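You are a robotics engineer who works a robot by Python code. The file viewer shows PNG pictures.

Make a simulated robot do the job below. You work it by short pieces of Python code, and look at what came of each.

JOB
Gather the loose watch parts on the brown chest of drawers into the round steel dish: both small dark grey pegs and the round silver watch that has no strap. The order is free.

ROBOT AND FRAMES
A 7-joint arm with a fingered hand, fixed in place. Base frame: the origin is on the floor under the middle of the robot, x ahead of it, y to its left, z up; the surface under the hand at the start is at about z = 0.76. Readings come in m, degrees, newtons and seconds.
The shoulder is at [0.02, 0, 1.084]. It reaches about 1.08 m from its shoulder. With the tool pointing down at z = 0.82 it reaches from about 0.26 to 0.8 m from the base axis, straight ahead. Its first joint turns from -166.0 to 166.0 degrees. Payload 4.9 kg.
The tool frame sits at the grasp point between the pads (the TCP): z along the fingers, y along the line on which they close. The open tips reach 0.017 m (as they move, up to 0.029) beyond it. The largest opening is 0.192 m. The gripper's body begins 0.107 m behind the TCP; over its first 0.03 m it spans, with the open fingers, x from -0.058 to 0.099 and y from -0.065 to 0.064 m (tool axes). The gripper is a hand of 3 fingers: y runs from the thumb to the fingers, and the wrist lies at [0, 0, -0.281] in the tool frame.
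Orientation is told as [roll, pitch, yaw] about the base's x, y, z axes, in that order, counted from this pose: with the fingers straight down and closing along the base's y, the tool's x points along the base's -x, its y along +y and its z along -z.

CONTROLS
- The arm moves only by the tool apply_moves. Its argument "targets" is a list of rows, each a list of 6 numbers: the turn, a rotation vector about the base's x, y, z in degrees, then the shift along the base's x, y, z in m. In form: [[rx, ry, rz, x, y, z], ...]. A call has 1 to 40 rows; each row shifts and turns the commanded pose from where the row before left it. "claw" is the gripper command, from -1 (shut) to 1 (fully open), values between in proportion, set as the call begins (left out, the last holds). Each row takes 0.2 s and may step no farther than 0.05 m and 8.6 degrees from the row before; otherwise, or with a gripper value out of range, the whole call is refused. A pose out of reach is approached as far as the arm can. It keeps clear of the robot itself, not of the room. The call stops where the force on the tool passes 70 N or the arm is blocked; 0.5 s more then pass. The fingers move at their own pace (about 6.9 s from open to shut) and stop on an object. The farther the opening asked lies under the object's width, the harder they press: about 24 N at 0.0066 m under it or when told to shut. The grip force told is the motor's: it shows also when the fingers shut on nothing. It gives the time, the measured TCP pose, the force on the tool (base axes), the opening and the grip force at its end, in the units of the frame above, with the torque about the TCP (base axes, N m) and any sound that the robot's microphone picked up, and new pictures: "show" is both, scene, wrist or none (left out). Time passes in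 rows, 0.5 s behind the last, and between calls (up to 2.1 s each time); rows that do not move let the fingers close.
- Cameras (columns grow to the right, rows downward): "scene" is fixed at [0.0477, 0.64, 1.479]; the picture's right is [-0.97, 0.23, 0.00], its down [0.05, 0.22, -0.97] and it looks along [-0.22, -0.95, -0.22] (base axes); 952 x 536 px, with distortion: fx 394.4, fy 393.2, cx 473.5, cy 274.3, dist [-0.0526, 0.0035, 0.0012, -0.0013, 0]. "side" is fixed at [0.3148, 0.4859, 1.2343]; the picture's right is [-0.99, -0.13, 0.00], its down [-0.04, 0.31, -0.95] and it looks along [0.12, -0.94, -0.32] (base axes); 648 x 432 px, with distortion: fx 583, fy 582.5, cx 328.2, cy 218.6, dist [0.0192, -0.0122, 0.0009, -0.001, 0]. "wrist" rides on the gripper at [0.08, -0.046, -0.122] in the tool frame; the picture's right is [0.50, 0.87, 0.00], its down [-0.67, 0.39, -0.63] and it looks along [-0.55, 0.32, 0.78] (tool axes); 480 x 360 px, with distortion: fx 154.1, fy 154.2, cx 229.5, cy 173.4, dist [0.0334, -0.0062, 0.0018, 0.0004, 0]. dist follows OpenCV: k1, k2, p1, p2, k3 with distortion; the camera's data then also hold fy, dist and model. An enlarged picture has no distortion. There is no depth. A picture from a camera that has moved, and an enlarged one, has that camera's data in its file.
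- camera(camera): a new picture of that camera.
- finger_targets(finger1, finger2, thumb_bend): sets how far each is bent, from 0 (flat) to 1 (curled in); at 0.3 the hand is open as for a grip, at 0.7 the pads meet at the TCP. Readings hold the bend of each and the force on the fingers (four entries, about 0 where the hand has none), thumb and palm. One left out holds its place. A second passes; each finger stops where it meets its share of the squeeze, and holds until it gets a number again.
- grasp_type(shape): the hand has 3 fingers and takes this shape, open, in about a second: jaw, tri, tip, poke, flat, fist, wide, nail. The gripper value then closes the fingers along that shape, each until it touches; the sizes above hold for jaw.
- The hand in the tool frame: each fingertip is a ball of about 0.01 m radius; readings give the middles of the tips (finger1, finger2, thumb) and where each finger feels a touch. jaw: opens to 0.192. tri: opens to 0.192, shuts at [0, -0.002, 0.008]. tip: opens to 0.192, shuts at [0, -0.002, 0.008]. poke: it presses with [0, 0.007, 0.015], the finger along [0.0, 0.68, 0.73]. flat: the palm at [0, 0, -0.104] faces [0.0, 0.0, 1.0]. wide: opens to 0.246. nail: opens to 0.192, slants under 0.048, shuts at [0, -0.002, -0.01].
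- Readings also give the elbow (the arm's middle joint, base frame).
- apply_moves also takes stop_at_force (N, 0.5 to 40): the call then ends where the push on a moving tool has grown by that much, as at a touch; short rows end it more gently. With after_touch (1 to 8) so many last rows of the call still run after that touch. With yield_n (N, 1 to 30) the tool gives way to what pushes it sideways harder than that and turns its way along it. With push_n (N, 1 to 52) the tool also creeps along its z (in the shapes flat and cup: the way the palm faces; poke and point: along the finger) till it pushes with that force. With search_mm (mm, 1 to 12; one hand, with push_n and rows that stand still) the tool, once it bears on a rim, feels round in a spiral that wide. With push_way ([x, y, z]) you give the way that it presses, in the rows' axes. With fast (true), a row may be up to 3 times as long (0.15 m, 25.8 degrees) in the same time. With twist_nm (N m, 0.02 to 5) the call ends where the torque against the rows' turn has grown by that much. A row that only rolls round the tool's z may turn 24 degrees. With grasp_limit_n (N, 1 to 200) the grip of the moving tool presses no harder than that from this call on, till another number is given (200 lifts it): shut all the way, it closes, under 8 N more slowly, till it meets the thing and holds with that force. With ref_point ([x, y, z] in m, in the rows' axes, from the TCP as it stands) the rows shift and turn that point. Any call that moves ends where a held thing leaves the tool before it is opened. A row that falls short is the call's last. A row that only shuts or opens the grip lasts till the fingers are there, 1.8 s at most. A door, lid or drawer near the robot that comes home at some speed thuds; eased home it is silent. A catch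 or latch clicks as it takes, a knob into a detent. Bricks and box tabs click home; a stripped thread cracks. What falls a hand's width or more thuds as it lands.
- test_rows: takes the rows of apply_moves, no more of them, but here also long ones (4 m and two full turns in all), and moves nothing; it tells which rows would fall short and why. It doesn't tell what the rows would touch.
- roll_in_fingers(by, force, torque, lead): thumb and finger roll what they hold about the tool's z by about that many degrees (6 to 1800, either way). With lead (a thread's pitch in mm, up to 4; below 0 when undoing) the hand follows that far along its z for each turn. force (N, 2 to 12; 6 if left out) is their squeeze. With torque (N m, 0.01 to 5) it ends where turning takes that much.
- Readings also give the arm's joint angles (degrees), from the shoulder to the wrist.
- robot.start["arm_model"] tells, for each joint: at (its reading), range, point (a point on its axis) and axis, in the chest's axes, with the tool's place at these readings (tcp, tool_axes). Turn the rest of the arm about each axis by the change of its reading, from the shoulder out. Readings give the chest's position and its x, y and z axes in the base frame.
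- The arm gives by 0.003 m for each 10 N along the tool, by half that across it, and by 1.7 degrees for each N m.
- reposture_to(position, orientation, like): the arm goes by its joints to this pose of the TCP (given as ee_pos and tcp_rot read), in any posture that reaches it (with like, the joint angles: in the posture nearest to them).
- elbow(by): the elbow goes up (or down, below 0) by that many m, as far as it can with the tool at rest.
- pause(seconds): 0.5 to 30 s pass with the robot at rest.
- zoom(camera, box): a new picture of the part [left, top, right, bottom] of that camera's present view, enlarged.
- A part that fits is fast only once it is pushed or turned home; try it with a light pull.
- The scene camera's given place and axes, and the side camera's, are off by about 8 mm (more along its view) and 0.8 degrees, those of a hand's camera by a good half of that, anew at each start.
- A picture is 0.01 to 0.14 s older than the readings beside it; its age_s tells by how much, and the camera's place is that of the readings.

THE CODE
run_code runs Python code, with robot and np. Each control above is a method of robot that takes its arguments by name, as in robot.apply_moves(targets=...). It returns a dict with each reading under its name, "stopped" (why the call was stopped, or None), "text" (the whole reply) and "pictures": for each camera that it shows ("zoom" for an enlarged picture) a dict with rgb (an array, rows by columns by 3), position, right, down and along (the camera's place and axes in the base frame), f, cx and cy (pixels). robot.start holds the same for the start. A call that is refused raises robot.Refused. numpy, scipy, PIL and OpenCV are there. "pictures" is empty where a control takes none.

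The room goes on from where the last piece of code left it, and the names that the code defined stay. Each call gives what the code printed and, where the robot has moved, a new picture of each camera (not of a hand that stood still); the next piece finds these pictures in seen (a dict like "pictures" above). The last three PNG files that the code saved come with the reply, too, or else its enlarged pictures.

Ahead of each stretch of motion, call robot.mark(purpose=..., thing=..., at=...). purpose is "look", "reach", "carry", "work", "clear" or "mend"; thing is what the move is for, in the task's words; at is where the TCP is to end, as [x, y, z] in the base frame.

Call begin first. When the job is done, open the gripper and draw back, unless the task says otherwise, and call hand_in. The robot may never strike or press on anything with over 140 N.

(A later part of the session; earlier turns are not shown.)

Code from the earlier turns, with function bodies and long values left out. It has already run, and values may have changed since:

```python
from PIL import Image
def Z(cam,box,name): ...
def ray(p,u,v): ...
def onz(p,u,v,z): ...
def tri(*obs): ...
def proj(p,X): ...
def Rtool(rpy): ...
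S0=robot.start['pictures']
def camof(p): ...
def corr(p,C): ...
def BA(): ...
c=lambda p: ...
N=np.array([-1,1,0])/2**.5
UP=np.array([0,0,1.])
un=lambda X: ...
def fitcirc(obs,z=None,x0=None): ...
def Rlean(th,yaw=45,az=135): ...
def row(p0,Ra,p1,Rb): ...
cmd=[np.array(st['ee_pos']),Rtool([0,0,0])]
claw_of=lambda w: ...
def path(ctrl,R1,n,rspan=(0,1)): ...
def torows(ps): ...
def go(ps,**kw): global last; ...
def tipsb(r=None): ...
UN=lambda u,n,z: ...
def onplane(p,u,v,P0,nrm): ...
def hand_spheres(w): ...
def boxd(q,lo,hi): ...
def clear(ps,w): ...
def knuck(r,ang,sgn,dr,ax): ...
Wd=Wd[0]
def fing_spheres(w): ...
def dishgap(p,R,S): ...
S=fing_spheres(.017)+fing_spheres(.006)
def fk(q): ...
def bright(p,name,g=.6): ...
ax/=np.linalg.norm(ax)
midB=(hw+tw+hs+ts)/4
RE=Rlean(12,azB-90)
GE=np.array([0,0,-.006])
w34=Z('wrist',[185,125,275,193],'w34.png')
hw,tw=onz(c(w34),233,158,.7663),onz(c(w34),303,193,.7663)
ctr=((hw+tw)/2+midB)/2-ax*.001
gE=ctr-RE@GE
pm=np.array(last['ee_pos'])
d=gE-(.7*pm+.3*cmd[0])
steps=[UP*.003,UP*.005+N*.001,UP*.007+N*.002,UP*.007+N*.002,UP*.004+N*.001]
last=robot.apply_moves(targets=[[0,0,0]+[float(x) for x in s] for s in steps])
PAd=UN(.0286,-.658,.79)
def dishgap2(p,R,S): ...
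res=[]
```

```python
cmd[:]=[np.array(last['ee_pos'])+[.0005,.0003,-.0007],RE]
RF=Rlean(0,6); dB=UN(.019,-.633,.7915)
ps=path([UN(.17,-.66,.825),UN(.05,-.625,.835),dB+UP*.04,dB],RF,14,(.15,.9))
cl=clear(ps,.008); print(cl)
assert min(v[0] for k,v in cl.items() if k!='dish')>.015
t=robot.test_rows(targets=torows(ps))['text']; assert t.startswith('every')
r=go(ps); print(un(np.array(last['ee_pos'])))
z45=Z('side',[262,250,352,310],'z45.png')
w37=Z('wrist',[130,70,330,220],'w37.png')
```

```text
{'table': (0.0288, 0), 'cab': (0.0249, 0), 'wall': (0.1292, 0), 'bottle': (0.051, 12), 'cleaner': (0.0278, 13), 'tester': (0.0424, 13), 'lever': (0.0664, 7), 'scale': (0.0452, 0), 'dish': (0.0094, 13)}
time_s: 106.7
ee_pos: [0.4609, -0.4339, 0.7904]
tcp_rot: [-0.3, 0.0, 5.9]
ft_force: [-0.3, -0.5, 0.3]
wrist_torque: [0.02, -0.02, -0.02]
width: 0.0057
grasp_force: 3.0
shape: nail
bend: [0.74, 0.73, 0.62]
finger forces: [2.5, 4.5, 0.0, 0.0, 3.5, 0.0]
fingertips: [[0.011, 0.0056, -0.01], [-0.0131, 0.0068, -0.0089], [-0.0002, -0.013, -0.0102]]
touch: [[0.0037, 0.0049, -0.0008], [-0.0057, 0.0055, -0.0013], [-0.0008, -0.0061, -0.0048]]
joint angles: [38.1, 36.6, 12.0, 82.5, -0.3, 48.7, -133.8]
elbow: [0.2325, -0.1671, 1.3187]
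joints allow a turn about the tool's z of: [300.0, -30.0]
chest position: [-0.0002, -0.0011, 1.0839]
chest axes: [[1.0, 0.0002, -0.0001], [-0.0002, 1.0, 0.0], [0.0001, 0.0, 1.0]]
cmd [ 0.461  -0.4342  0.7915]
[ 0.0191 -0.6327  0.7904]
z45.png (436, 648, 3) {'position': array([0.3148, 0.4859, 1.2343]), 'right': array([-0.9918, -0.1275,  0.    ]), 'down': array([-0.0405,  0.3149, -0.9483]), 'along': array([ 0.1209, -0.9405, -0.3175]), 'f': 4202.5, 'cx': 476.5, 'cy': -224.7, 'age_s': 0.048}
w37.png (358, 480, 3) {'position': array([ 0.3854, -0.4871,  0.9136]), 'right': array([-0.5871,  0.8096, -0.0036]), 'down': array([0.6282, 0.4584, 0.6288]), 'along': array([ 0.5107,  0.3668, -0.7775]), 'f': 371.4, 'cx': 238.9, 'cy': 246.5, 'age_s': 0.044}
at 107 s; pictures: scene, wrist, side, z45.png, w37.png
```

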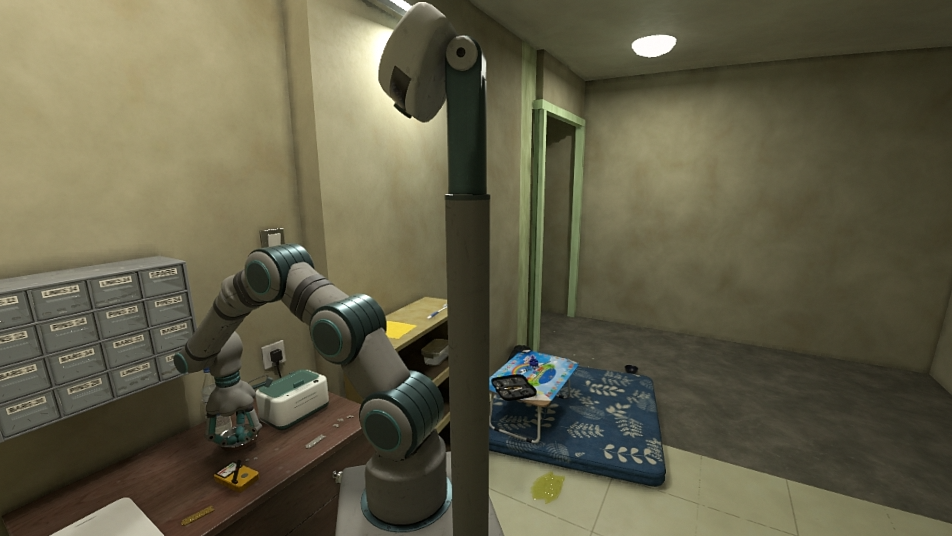

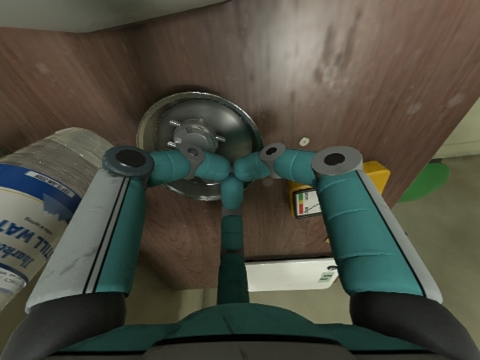

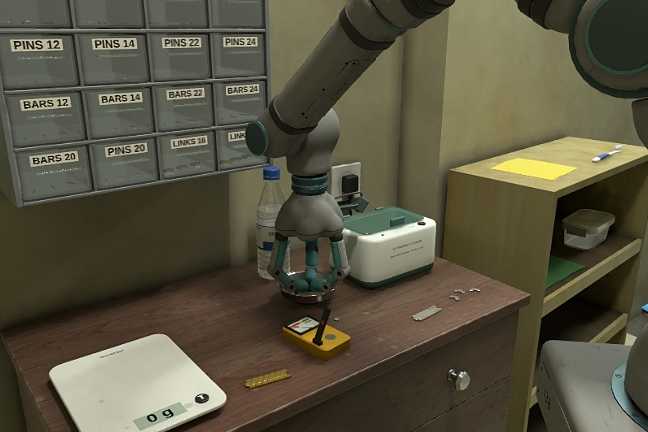

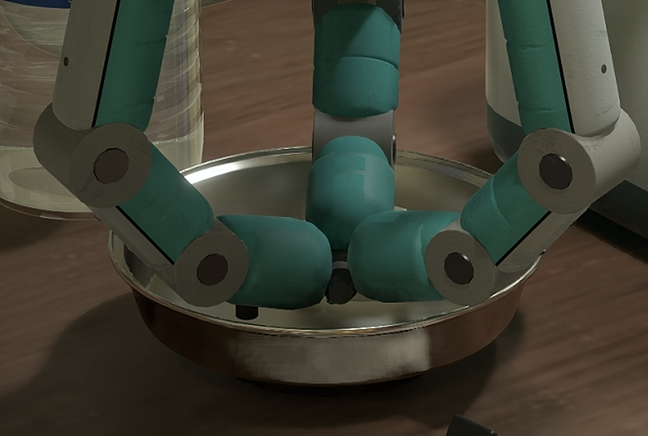

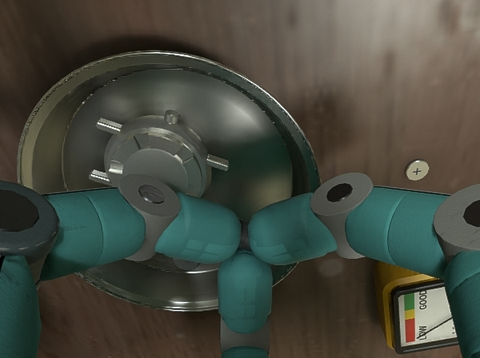

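```python
robot.mark(purpose='clear',thing='small dark grey peg (second)',at=[float(x) for x in UN(.06,-.56,.95)])
last=robot.apply_moves(targets=[[0]*6],claw=claw_of(0.02)); print(last['text'])
z45=Z('side',[262,250,352,310],'z45.png')
w37=Z('wrist',[130,70,330,220],'w37.png')
```

```text
time_s: 107.6
ee_pos: [0.4609, -0.4338, 0.7902]
tcp_rot: [-0.3, 0.0, 5.9]
ft_force: [0.2, -0.2, 0.6]
mean force: [-0.01, -0.04, 0.06]
wrist_torque: [0.03, 0.0, 0.03]
width: 0.0189
grasp_force: 0.0
shape: nail
bend: [0.72, 0.71, 0.59]
finger forces: [0.0, 0.0, 0.0, 0.1, 0.0, 0.0]
fingertips: [[0.0175, 0.0109, -0.0098], [-0.0184, 0.0105, -0.0102], [0.0005, -0.0198, -0.0095]]
joint angles: [38.1, 36.6, 12.0, 82.5, -0.3, 48.6, -133.7]
elbow: [0.2325, -0.1671, 1.3187]
joints allow a turn about the tool's z of: [300.0, -30.0]
chest position: [-0.0002, -0.0011, 1.0839]
chest axes: [[1.0, 0.0002, -0.0001], [-0.0002, 1.0, 0.0], [0.0001, 0.0, 1.0]]
z45.png (436, 648, 3) {'position': array([0.3148, 0.4859, 1.2343]), 'right': array([-0.9918, -0.1275,  0.    ]), 'down': array([-0.0405,  0.3149, -0.9483]), 'along': array([ 0.1209, -0.9405, -0.3175]), 'f': 4202.5, 'cx': 476.5, 'cy': -224.7, 'age_s': 0.029}
w37.png (358, 480, 3) {'position': array([ 0.3854, -0.4869,  0.9134]), 'right': array([-0.587 ,  0.8096, -0.0039]), 'down': array([0.6281, 0.4585, 0.6288]), 'along': array([ 0.5108,  0.3666, -0.7776]), 'f': 371.4, 'cx': 238.9, 'cy': 246.5, 'age_s': 0.026}
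at 108 s; pictures: scene, wrist, side, z45.png, w37.png
```

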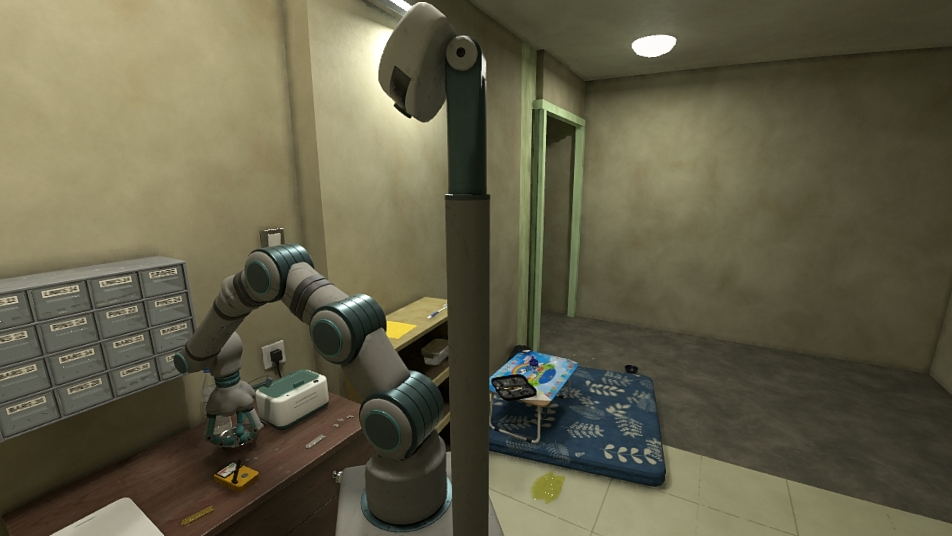

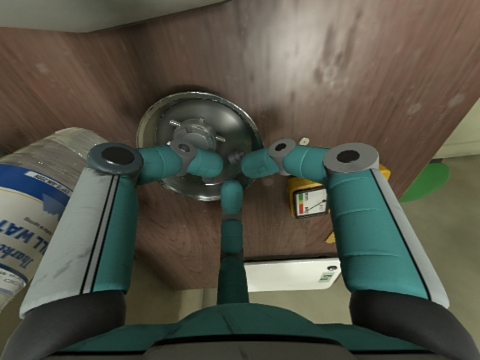

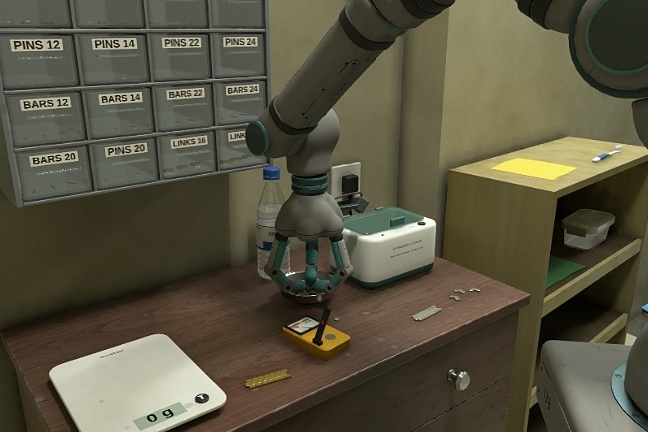

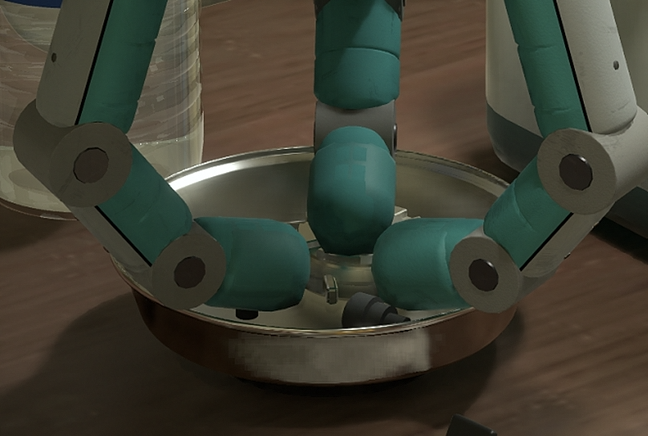

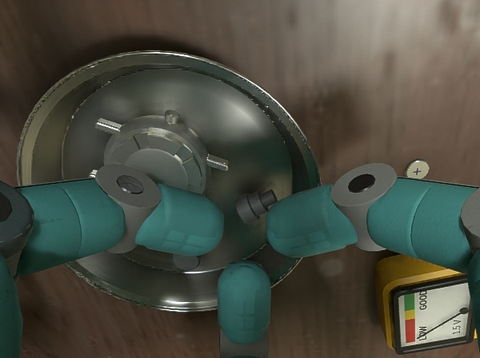

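```python
end=UN(.10,-.49,1.02)
robot.mark(purpose='clear',thing='round steel dish',at=[float(x) for x in end])
r=go(path([cmd[0]+UP*.05+N*.008],RF,4))
r=go(path([cmd[0]+UP*.07+N*.04,end],Rlean(0,0),18),claw=1,grasp_limit_n=200)
z46=Z('side',[268,260,346,312],'z46.png')
s16=Z('scene',[190,400,350,490],'s16.png')
a=np.hstack([S0['side']['rgb'][150:,:540],robot.camera(camera='side')['pictures']['side']['rgb'][150:,:540]]); Image.fromarray(a).save('cmp.png')
```

```text
time_s: 108.9
ee_pos: [0.4566, -0.428, 0.8409]
tcp_rot: [0.1, -0.2, 6.3]
ft_force: [-0.4, -0.2, -0.4]
wrist_torque: [0.01, 0.03, 0.05]
width: 0.0191
grasp_force: 0.0
shape: nail
bend: [0.72, 0.71, 0.59]
finger forces: [0.0, 0.0, 0.0, 0.1, 0.0, 0.0]
fingertips: [[0.0175, 0.0109, -0.0098], [-0.0184, 0.0105, -0.0102], [0.0005, -0.0198, -0.0095]]
joint angles: [38.2, 31.7, 10.9, 84.5, 0.3, 52.9, -134.7]
elbow: [0.2158, -0.1529, 1.3403]
joints allow a turn about the tool's z of: [300.0, -30.0]
chest position: [-0.0002, -0.0011, 1.0839]
chest axes: [[1.0, 0.0002, -0.0001], [-0.0002, 1.0, 0.0], [0.0001, 0.0, 1.0]]
cmd [ 0.4554 -0.4285  0.8415]
time_s: 112.8
ee_pos: [0.4171, -0.275, 1.0198]
tcp_rot: [-0.1, -0.1, 0.4]
ft_force: [0.1, 0.0, -0.9]
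wrist_torque: [0.03, 0.0, 0.01]
width: 0.1918
grasp_force: 0.1
shape: nail
bend: [0.3, 0.3, 0.3]
finger forces: [0.1, 0.0, 0.1, 0.0, 0.0, 0.0]
fingertips: [[0.0919, 0.0529, 0.0079], [-0.0921, 0.0513, 0.0085], [0.0, -0.1065, 0.0077]]
joint angles: [26.5, 2.0, 7.7, 104.1, -0.1, 65.9, -116.9]
elbow: [0.0874, -0.0341, 1.4385]
joints allow a turn about the tool's z of: [290.0, -50.0]
chest position: [-0.0003, -0.0011, 1.0839]
chest axes: [[1.0, 0.0002, 0.0], [-0.0002, 1.0, 0.0], [0.0, 0.0, 1.0]]
cmd [ 0.4172 -0.2758  1.02  ]
z46.png (436, 648, 3) {'position': array([0.3148, 0.4859, 1.2343]), 'right': array([-0.9918, -0.1275,  0.    ]), 'down': array([-0.0405,  0.3149, -0.9483]), 'along': array([ 0.1209, -0.9405, -0.3175]), 'f': 4850.4, 'cx': 500.1, 'cy': -342.5, 'age_s': 0.021}
s16.png (537, 952, 3) {'position': array([0.0477, 0.64  , 1.479 ]), 'right': array([-0.9742,  0.2255,  0.    ]), 'down': array([ 0.0503,  0.2172, -0.9748]), 'along': array([-0.2199, -0.9497, -0.223 ]), 'f': 2161.9, 'cx': 1625.6, 'cy': -696.7, 'age_s': 0.049}
at 113 s; pictures: scene, wrist, side, z46.png, s16.png, cmp.png
```

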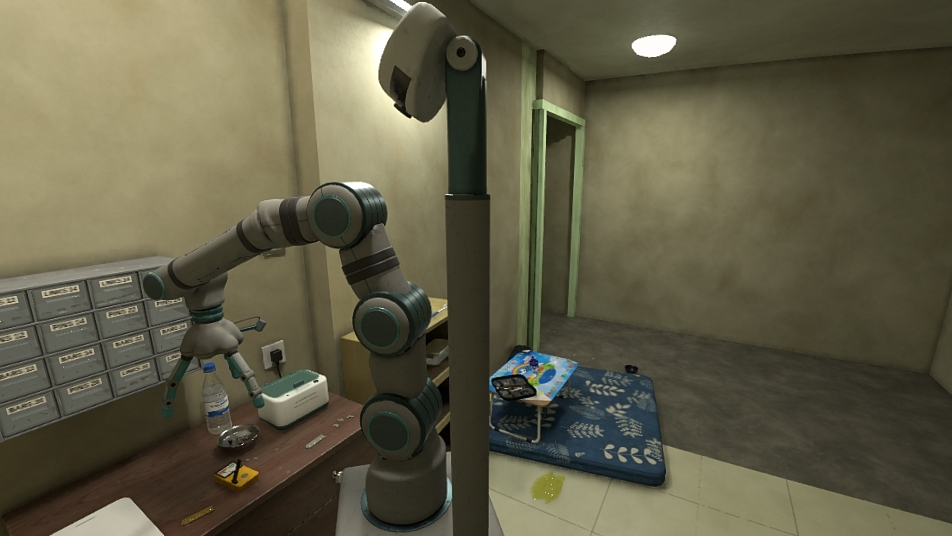

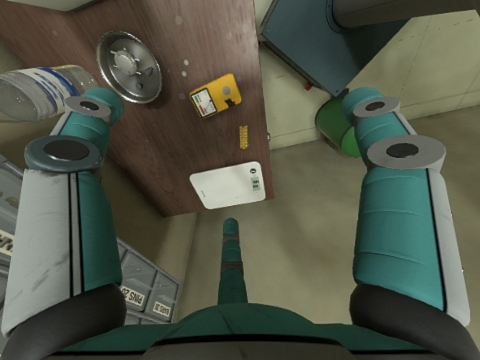

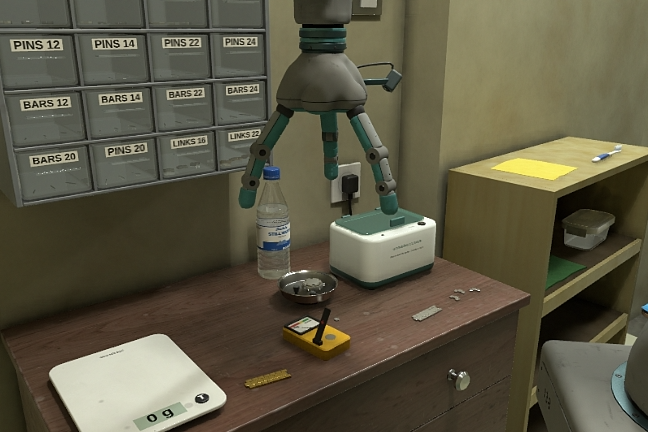

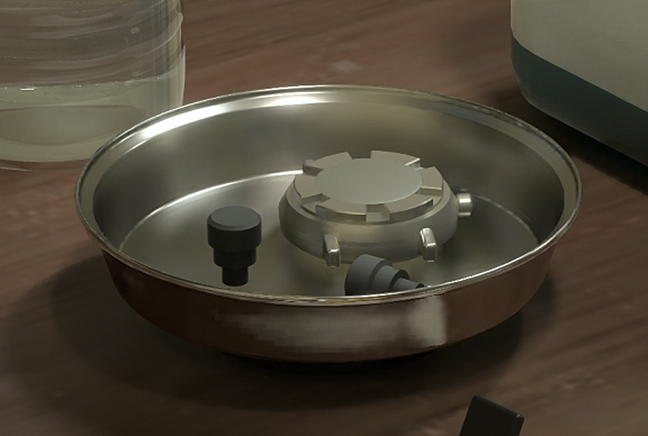

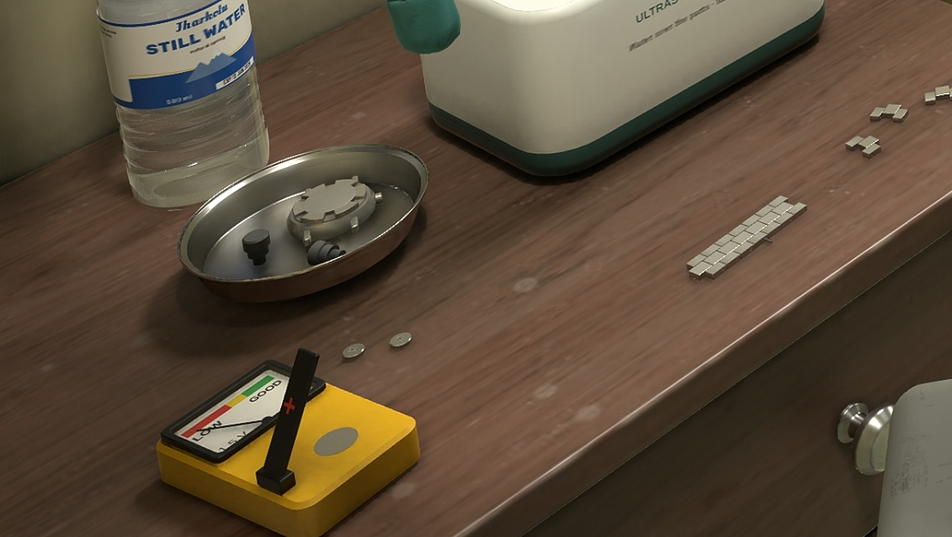

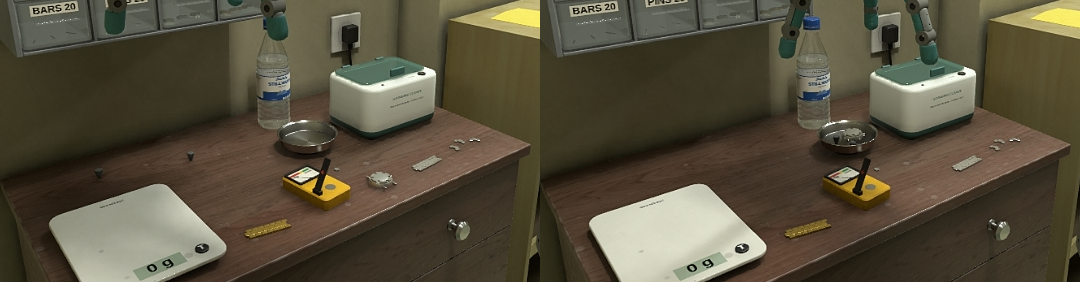

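Request:
hand_in()

```text
Handed in.
```

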